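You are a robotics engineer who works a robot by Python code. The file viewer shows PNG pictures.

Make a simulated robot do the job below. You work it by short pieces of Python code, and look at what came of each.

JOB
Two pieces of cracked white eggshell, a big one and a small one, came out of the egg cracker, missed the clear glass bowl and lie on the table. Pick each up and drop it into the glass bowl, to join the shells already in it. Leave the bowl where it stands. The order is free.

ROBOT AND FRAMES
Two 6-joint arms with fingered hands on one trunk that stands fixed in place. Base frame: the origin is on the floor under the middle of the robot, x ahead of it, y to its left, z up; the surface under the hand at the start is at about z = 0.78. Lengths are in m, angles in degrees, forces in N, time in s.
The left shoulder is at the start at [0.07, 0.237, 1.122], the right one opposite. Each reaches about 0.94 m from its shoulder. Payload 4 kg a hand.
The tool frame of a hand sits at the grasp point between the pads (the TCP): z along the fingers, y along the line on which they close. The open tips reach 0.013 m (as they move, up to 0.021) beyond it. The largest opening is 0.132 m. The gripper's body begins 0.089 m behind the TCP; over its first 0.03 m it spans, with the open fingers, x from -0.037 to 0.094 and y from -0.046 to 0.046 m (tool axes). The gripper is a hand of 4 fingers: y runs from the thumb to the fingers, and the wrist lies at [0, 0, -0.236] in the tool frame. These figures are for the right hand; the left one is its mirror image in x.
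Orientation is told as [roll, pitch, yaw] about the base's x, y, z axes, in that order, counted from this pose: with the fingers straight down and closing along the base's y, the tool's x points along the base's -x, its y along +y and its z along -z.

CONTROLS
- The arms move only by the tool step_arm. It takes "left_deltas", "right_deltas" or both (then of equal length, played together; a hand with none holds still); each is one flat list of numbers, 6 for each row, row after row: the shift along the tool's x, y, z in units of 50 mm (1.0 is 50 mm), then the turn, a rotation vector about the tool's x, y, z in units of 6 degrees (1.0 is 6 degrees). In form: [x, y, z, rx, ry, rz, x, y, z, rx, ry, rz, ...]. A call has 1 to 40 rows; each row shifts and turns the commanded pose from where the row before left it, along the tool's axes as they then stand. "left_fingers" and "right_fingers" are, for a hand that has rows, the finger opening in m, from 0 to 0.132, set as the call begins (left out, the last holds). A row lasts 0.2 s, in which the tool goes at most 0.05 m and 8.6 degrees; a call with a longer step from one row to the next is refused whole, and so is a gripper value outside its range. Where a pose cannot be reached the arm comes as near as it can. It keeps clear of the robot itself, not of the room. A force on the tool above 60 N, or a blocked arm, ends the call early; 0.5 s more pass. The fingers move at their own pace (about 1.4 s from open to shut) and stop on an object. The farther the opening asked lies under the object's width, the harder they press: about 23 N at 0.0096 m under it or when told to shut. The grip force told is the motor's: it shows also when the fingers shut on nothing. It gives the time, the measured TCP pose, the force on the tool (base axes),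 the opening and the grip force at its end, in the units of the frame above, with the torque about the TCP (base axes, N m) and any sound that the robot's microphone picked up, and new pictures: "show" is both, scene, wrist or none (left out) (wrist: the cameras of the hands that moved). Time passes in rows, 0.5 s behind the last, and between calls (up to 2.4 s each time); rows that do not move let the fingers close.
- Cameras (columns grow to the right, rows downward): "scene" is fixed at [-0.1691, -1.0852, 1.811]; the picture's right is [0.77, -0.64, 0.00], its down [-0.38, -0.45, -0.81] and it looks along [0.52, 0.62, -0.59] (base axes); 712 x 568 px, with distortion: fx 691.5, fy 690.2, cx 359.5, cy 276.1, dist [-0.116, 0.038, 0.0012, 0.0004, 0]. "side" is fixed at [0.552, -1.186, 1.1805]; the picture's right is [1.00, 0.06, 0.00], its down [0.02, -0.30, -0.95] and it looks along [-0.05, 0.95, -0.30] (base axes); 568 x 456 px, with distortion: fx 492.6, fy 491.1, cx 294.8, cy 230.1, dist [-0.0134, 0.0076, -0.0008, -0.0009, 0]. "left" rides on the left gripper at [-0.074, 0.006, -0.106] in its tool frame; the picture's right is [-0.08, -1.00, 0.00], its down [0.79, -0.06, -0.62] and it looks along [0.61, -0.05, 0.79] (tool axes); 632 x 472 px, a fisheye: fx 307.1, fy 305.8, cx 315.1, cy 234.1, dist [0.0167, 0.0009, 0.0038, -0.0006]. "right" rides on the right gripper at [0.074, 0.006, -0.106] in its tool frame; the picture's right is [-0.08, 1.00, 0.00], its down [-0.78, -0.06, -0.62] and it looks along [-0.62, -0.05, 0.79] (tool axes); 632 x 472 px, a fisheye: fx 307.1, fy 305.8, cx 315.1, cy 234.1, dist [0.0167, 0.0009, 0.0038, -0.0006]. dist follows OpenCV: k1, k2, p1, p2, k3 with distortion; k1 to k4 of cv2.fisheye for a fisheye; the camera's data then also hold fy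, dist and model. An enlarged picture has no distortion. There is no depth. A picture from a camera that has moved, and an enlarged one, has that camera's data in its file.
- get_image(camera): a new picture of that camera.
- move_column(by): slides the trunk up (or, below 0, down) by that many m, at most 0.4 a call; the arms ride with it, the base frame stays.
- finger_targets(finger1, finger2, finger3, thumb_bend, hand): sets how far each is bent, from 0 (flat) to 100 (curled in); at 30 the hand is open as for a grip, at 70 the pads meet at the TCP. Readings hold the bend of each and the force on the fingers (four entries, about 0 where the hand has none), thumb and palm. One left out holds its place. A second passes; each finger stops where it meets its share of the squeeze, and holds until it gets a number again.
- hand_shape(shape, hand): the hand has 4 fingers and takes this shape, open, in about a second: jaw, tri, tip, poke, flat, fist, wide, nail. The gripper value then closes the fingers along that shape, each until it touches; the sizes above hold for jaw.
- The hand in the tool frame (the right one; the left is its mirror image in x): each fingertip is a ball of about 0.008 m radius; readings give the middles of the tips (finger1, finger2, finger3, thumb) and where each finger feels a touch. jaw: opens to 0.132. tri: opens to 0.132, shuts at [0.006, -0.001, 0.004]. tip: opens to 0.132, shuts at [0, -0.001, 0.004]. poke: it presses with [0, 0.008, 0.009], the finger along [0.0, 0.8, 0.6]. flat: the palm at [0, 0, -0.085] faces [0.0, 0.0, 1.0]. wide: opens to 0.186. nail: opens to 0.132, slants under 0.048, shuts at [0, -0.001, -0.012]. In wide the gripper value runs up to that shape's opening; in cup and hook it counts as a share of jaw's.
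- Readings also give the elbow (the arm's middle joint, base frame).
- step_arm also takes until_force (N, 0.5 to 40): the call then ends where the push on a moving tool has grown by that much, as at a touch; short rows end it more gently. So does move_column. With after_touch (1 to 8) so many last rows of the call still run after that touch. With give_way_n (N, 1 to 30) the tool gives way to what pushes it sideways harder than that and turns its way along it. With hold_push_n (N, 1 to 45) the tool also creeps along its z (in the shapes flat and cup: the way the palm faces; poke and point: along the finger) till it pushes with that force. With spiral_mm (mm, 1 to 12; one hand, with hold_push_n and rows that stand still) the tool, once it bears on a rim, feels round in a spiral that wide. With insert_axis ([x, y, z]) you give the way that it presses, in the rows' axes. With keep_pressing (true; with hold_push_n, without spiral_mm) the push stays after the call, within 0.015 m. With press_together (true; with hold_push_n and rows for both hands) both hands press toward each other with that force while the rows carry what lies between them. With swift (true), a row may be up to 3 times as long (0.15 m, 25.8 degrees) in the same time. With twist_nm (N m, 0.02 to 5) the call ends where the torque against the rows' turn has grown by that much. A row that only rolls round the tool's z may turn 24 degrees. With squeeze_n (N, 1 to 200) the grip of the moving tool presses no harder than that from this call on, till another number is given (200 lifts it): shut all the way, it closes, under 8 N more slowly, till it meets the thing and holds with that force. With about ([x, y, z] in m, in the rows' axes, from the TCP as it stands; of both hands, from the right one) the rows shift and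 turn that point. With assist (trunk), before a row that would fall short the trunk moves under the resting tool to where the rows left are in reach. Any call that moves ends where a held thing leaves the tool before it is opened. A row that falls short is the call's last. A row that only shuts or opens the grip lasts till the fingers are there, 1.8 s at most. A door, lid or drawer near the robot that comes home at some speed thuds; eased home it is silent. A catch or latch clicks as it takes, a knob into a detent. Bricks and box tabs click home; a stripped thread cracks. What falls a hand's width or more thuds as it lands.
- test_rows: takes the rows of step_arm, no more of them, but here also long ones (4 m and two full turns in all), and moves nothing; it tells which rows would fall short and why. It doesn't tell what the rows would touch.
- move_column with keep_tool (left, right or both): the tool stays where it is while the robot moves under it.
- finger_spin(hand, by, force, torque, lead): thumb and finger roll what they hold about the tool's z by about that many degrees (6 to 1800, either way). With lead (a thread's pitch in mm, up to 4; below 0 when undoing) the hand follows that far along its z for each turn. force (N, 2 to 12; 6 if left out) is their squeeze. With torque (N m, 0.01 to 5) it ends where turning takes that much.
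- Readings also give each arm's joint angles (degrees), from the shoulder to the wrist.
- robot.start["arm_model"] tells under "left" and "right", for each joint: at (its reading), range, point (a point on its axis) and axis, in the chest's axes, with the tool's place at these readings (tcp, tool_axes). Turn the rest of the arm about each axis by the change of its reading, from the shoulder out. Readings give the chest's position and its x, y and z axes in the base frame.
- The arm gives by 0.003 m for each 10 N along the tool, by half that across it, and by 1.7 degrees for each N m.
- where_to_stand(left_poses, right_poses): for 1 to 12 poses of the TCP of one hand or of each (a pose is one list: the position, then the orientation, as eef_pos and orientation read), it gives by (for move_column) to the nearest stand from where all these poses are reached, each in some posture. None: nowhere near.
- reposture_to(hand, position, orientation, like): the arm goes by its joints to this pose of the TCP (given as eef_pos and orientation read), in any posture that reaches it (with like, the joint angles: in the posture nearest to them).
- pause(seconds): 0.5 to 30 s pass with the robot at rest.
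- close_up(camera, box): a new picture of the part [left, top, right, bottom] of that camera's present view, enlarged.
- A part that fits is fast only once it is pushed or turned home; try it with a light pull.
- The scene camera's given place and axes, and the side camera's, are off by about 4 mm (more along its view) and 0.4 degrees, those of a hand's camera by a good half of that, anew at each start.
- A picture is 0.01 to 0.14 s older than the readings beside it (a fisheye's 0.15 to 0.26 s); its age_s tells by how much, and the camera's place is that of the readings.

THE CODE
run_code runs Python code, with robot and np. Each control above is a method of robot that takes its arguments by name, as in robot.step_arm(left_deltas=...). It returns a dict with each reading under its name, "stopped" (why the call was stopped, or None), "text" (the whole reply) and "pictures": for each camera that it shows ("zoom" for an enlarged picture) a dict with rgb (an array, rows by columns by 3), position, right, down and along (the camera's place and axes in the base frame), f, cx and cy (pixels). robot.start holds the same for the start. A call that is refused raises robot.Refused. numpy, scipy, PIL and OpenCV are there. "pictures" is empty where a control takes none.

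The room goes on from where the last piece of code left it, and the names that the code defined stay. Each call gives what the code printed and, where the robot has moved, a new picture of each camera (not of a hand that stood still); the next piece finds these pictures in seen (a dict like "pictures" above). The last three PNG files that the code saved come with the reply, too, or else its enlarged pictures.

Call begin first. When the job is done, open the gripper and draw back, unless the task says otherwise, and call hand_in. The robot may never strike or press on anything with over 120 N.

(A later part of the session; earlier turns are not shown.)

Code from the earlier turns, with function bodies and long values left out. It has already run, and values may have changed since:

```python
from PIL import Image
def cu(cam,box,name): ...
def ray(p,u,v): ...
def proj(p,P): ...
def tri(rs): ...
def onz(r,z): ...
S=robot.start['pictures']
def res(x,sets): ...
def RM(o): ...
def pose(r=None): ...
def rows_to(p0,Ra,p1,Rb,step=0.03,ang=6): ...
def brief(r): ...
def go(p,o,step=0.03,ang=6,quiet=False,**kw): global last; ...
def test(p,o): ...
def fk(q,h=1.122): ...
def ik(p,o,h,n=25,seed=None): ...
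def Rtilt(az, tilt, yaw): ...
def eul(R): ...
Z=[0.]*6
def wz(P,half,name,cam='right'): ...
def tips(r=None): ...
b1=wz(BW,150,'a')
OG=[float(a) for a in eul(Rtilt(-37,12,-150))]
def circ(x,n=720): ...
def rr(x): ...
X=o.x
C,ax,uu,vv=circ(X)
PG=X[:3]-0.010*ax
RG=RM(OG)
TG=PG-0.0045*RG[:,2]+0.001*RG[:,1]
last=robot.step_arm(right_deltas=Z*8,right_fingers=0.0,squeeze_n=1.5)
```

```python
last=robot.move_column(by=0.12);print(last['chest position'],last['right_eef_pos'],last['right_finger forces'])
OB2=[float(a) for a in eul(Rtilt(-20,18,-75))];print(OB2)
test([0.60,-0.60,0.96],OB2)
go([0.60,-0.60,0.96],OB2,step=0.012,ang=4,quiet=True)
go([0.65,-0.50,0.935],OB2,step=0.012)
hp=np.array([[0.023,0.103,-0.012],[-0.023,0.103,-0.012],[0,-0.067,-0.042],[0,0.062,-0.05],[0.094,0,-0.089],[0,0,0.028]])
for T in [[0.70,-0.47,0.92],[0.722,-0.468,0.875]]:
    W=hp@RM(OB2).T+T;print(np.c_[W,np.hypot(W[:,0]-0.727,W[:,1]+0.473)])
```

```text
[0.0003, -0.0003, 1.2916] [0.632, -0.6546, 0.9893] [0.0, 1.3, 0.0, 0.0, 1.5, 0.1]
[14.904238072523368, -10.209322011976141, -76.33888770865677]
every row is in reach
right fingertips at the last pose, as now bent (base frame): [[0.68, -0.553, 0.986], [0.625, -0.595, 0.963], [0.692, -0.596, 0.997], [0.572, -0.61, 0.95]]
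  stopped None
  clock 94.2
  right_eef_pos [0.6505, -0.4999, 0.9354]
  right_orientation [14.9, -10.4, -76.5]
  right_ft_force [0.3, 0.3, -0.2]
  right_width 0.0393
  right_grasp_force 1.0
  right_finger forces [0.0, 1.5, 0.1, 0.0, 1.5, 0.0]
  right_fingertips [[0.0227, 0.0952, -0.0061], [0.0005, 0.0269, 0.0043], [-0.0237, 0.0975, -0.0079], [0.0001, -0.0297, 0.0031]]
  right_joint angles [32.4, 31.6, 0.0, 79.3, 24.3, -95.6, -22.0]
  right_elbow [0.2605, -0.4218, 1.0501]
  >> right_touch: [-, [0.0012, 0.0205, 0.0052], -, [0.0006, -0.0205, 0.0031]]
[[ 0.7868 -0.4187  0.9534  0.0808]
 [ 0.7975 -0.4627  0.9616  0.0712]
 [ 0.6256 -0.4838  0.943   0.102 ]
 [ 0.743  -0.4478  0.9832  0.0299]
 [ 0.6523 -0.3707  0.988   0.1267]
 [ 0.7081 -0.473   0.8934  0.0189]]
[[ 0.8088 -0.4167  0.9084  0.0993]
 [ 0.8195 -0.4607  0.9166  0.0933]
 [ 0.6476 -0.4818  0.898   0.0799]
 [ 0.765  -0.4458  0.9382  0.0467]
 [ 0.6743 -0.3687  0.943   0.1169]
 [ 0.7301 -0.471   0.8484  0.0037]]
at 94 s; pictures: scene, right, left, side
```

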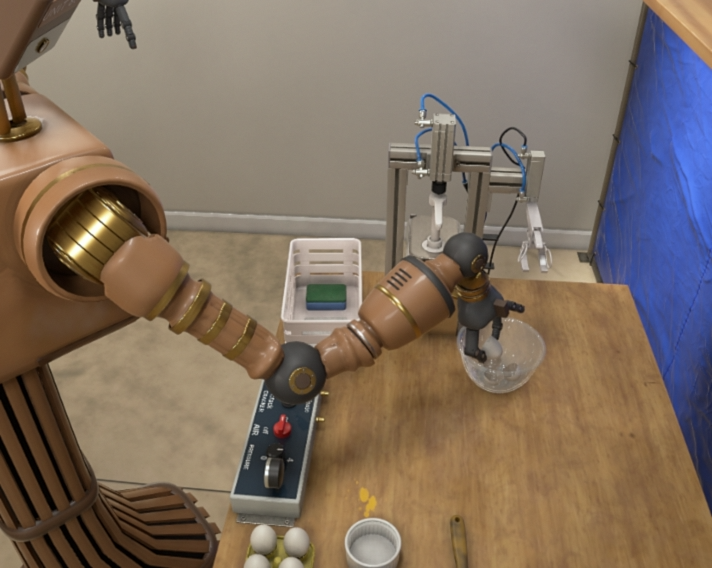

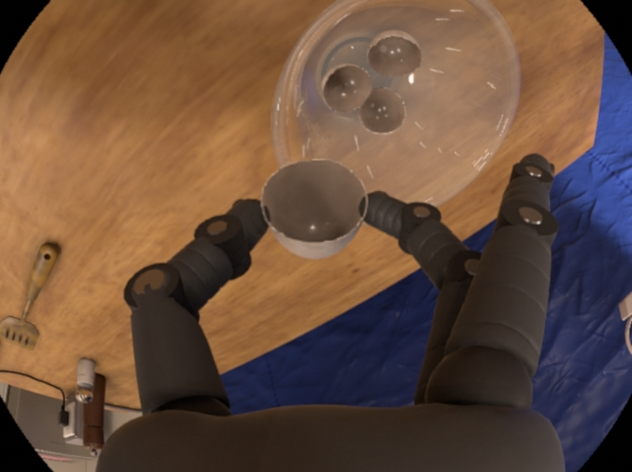

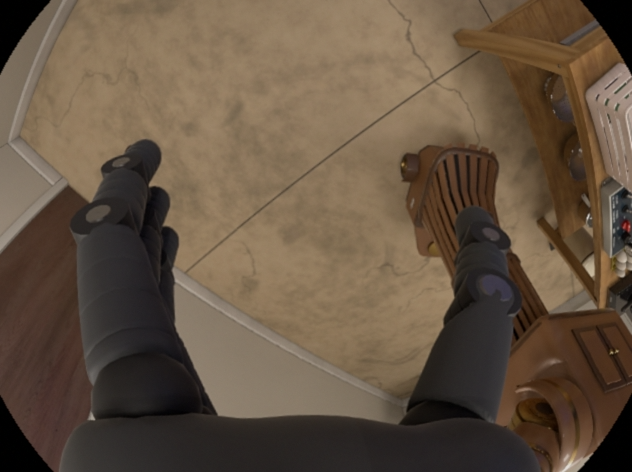

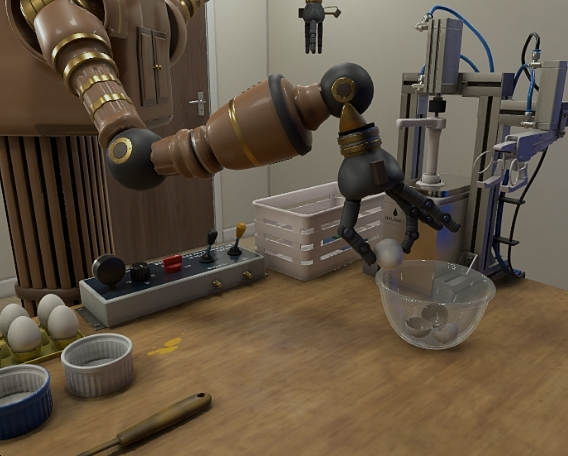

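```python
print(tri([ray(S['scene'],403,268),ray(S['side'],385,196)]))
print(tri([ray(S['scene'],462,268),ray(S['side'],441,205)]))
print(onz(ray(b1,482,112),0.783),onz(ray(b1,540,2),0.783),onz(ray(b1,630,178),0.783), onz(ray(b1,422,208),0.783))
print(onz(ray(S['scene'],402,331),0.78),onz(ray(S['scene'],457,334),0.78))
```

```text
(array([ 0.6784, -0.2181,  0.9508]), [np.float64(0.0008042548714845522), np.float64(0.0008042548714845701)])
(array([ 0.7695, -0.3047,  0.9562]), [np.float64(0.0011331163214574754), np.float64(0.0011331163214575817)])
[ 0.7653 -0.3242  0.783 ] [ 0.7381 -0.3     0.783 ] [ 0.8797 -0.2683  0.783 ] [ 0.7928 -0.3566  0.783 ]
[ 0.6768 -0.2263  0.78  ] [ 0.7656 -0.3147  0.78  ]
at 94 s; pictures: none, as the robot has not moved
```

```python
go([0.715,-0.47,0.915],OB2,step=0.01,quiet=True)
go([0.726,-0.466,0.872],OB2,step=0.004,until_force=2)
b2=wz(pose()[0],200,'a')
sd=cu('side',[345,200,525,360],'b')
sc=cu('scene',[431,285,571,401],'c')
```

```text
stopped None
  clock 99.3
  right_eef_pos [0.7271, -0.4646, 0.8706]
  right_orientation [15.0, -9.7, -76.2]
  right_ft_force [0.6, 0.9, 0.8]
  right_width 0.0393
  right_grasp_force 1.9
  right_finger forces [0.0, 1.4, 0.0, 0.1, 1.4, 0.1]
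  right_fingertips [[0.0227, 0.0952, -0.0061], [0.0005, 0.0269, 0.0043], [-0.0237, 0.0975, -0.0079], [0.0001, -0.0297, 0.0031]]
  right_joint angles [44.0, 20.5, 0.0, 53.5, 12.9, -81.3, -27.3]
  right_elbow [0.3254, -0.3588, 1.0735]
  >> right_touch: [-, [0.0016, 0.0204, 0.0054], -, [0.0008, -0.0207, 0.0034]]
at 99 s; pictures: scene, right, side, a.png, b.png, c.png
```

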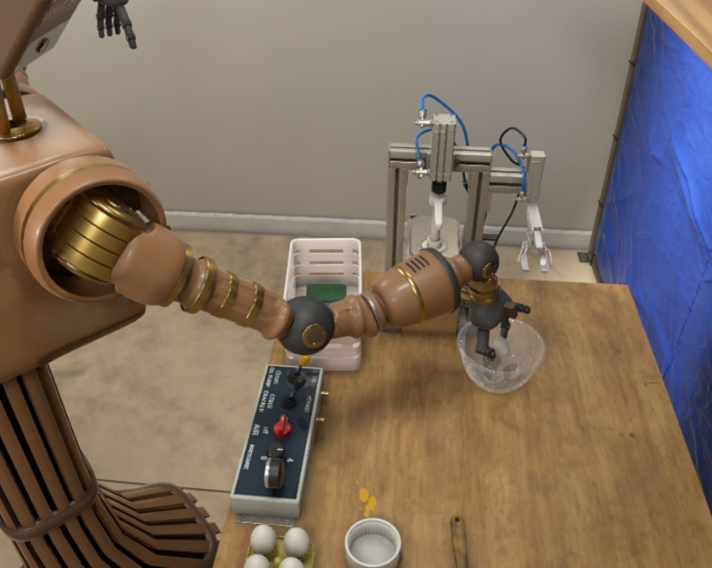

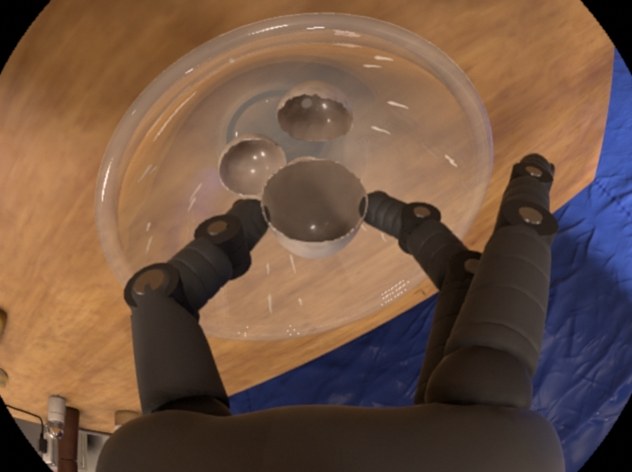

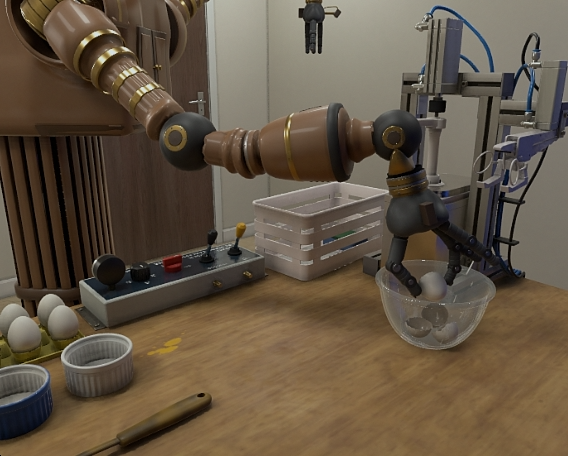

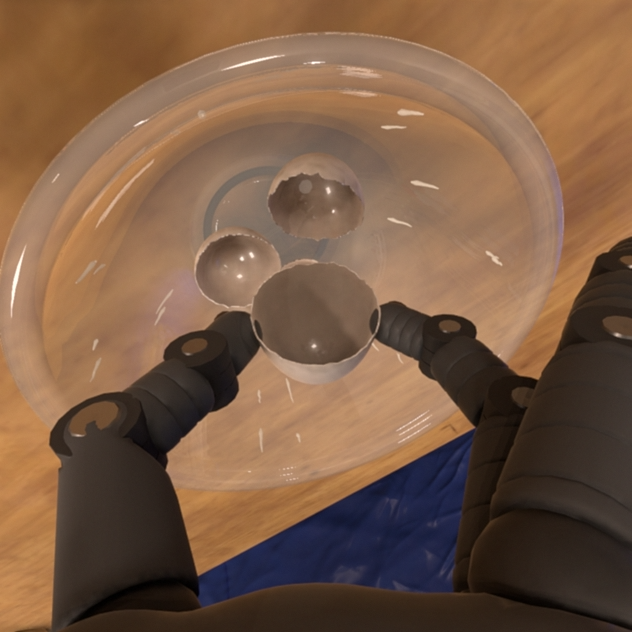

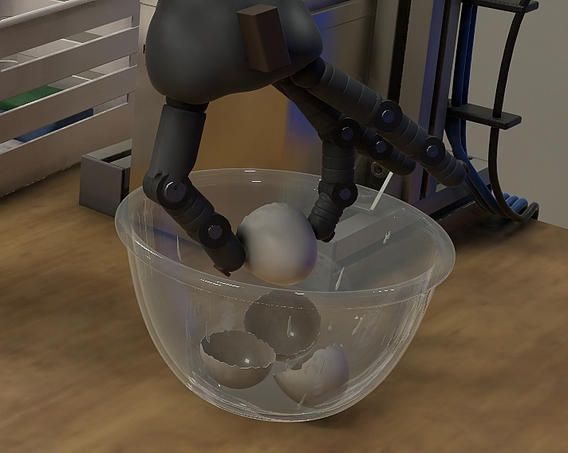

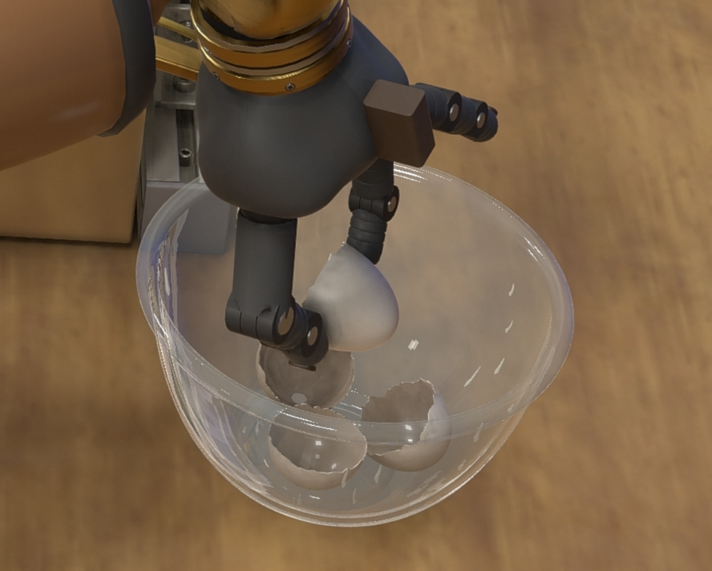

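```python
last=robot.step_arm(right_deltas=Z*8,right_fingers=0.056);brief(last)
robot.pause(seconds=1.5)
b2=wz(pose()[0],200,'a')
sd=cu('side',[365,245,505,360],'b')
```

```text
stopped None
  clock 101.8
  right_eef_pos [0.727, -0.4647, 0.8706]
  right_orientation [15.0, -9.7, -76.2]
  right_ft_force [0.2, 1.5, 0.6]
  right_width 0.0551
  right_grasp_force 0.1
  right_finger forces [0.0, 0.0, 0.1, 0.0, 0.1, 0.0]
  right_fingertips [[0.0229, 0.1015, -0.012], [0.0006, 0.0355, 0.0056], [-0.0235, 0.1008, -0.0103], [-0.0005, -0.0369, 0.0026]]
  right_joint angles [44.0, 20.5, 0.0, 53.5, 12.9, -81.3, -27.3]
  right_elbow [0.3254, -0.3588, 1.0735]
at 103 s; pictures: scene, right, side, a.png, b.png
```

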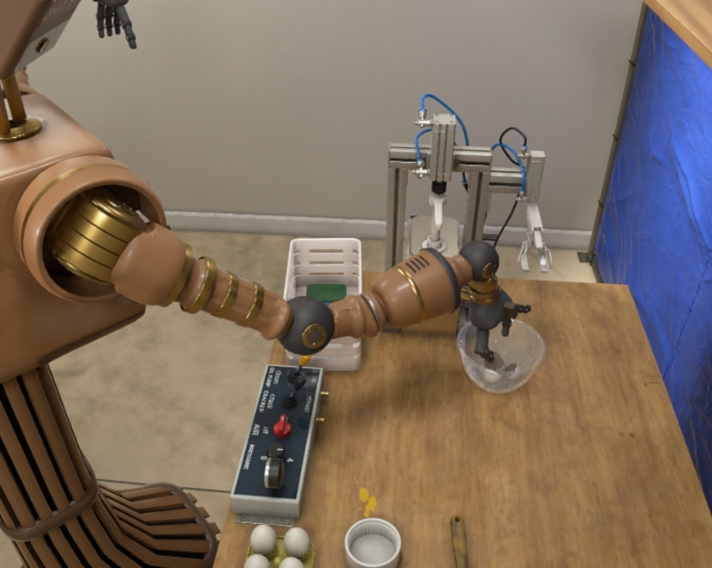

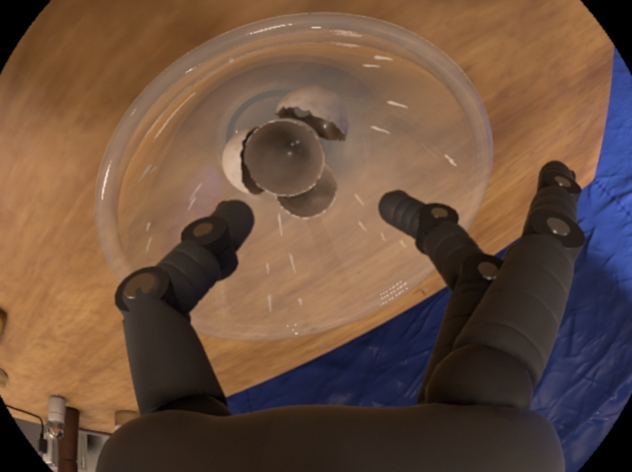

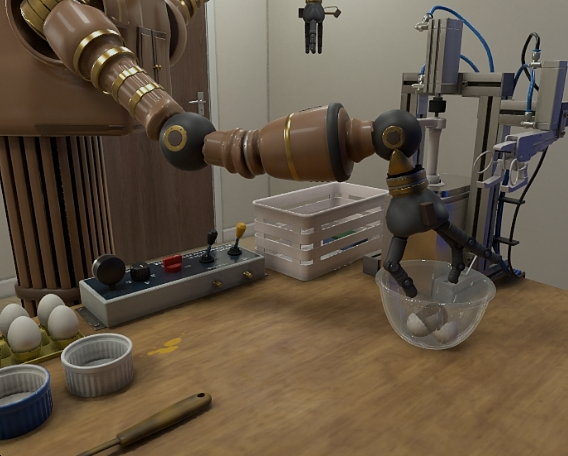

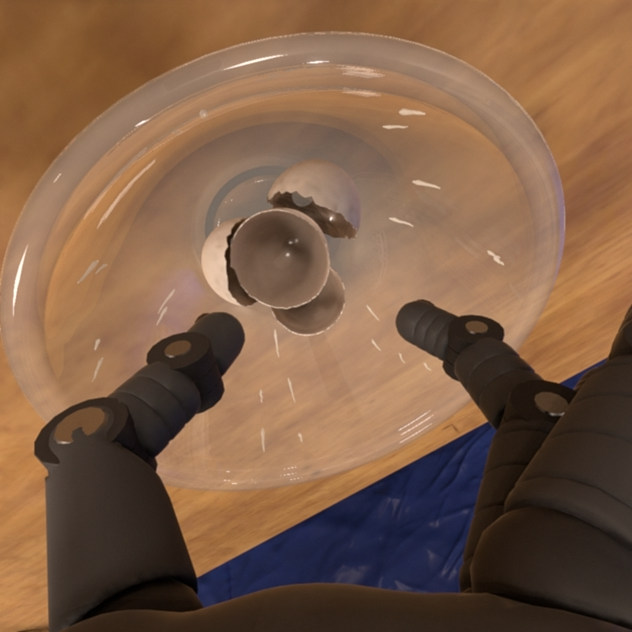

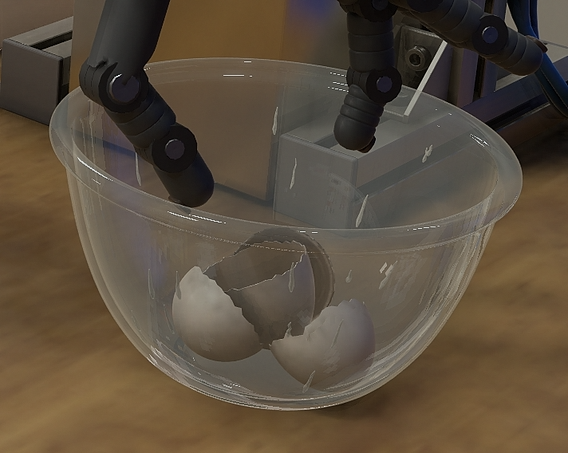

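```python
go([0.715,-0.468,0.918],OB2,step=0.008,quiet=True)
go([0.64,-0.51,0.94],OB2,step=0.015,quiet=True)
go([0.50,-0.58,1.05],OB2,step=0.025,quiet=True)
last=robot.hand_shape(shape='jaw',hand='right');brief(last)
robot.pause(seconds=2)
sd=cu('side',[365,245,505,360],'a')
sc=cu('scene',[441,305,561,401],'b')
now=robot.get_image(camera='side')['pictures']['side']['rgb']
d=np.abs(now.astype(int)-S['side']['rgb'].astype(int)).max(2)
Image.fromarray(np.hstack([now,np.repeat(np.clip(d*4,0,255).astype('uint8')[...,None],3,2)])).save('c.png')
```

```text
stopped None
  clock 109.9
  right_eef_pos [0.5088, -0.5758, 1.0436]
  right_orientation [14.6, -10.3, -76.0]
  right_ft_force [-0.5, -0.4, 0.4]
  right_width 0.1321
  right_grasp_force 0.1
  right_finger forces [0.0, 0.0, 0.0, 0.0, 0.0, 0.0]
  right_fingertips [[0.0226, 0.0747, 0.0046], [-0.0005, 0.0734, 0.0065], [-0.0235, 0.071, 0.0083], [0.0001, -0.073, 0.0052]]
  right_joint angles [-1.7, 87.3, 0.0, 102.8, 77.0, -74.1, -1.1]
  right_elbow [0.1008, -0.5978, 1.2783]
at 112 s; pictures: scene, right, side, a.png, b.png, c.png
```

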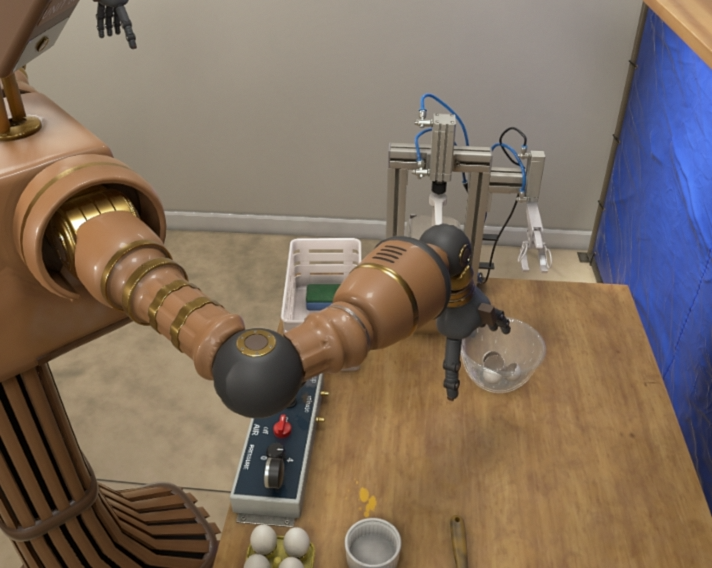

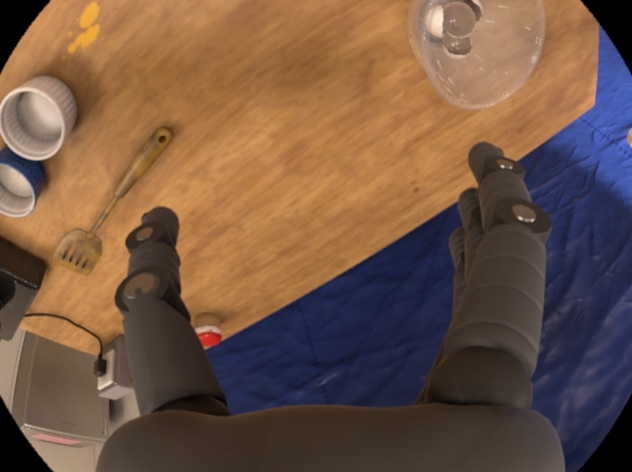

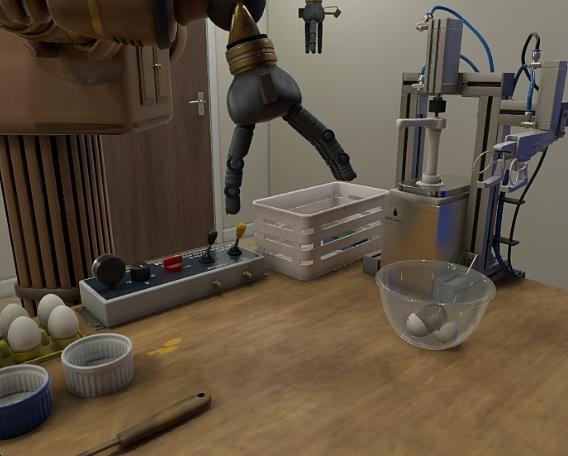

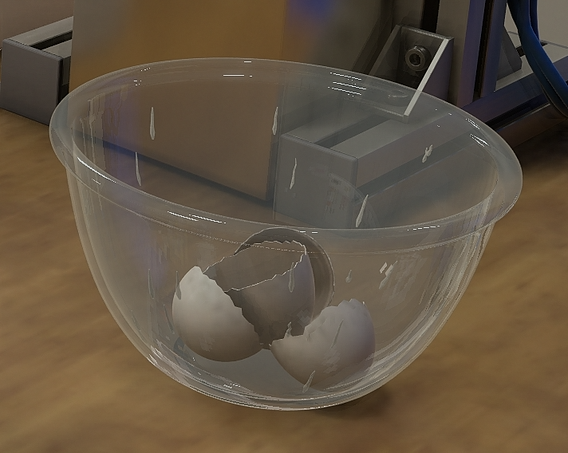

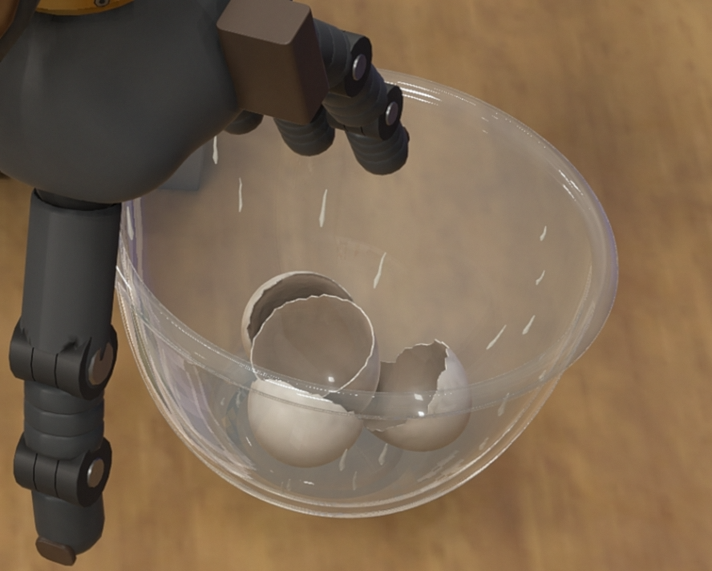

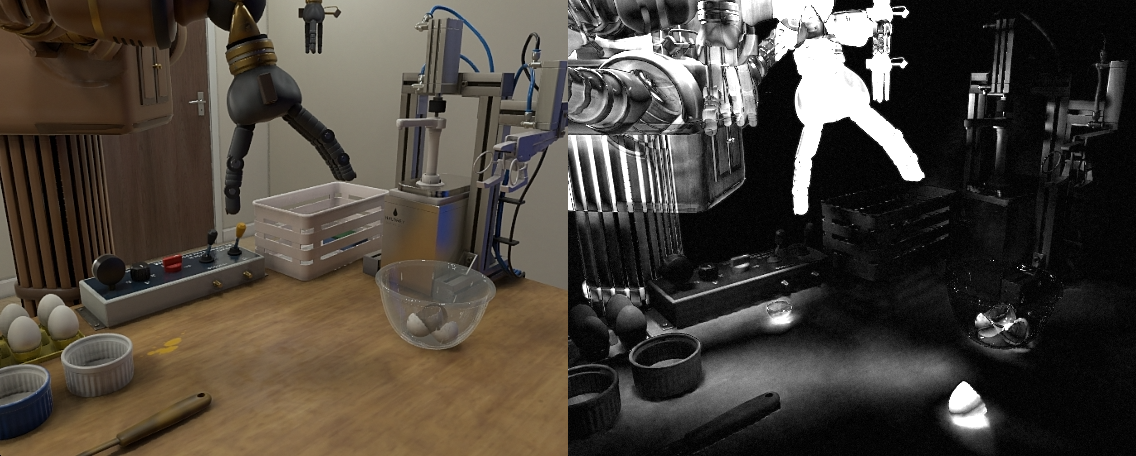

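Request:
hand_in()

```text
Handed in.
```

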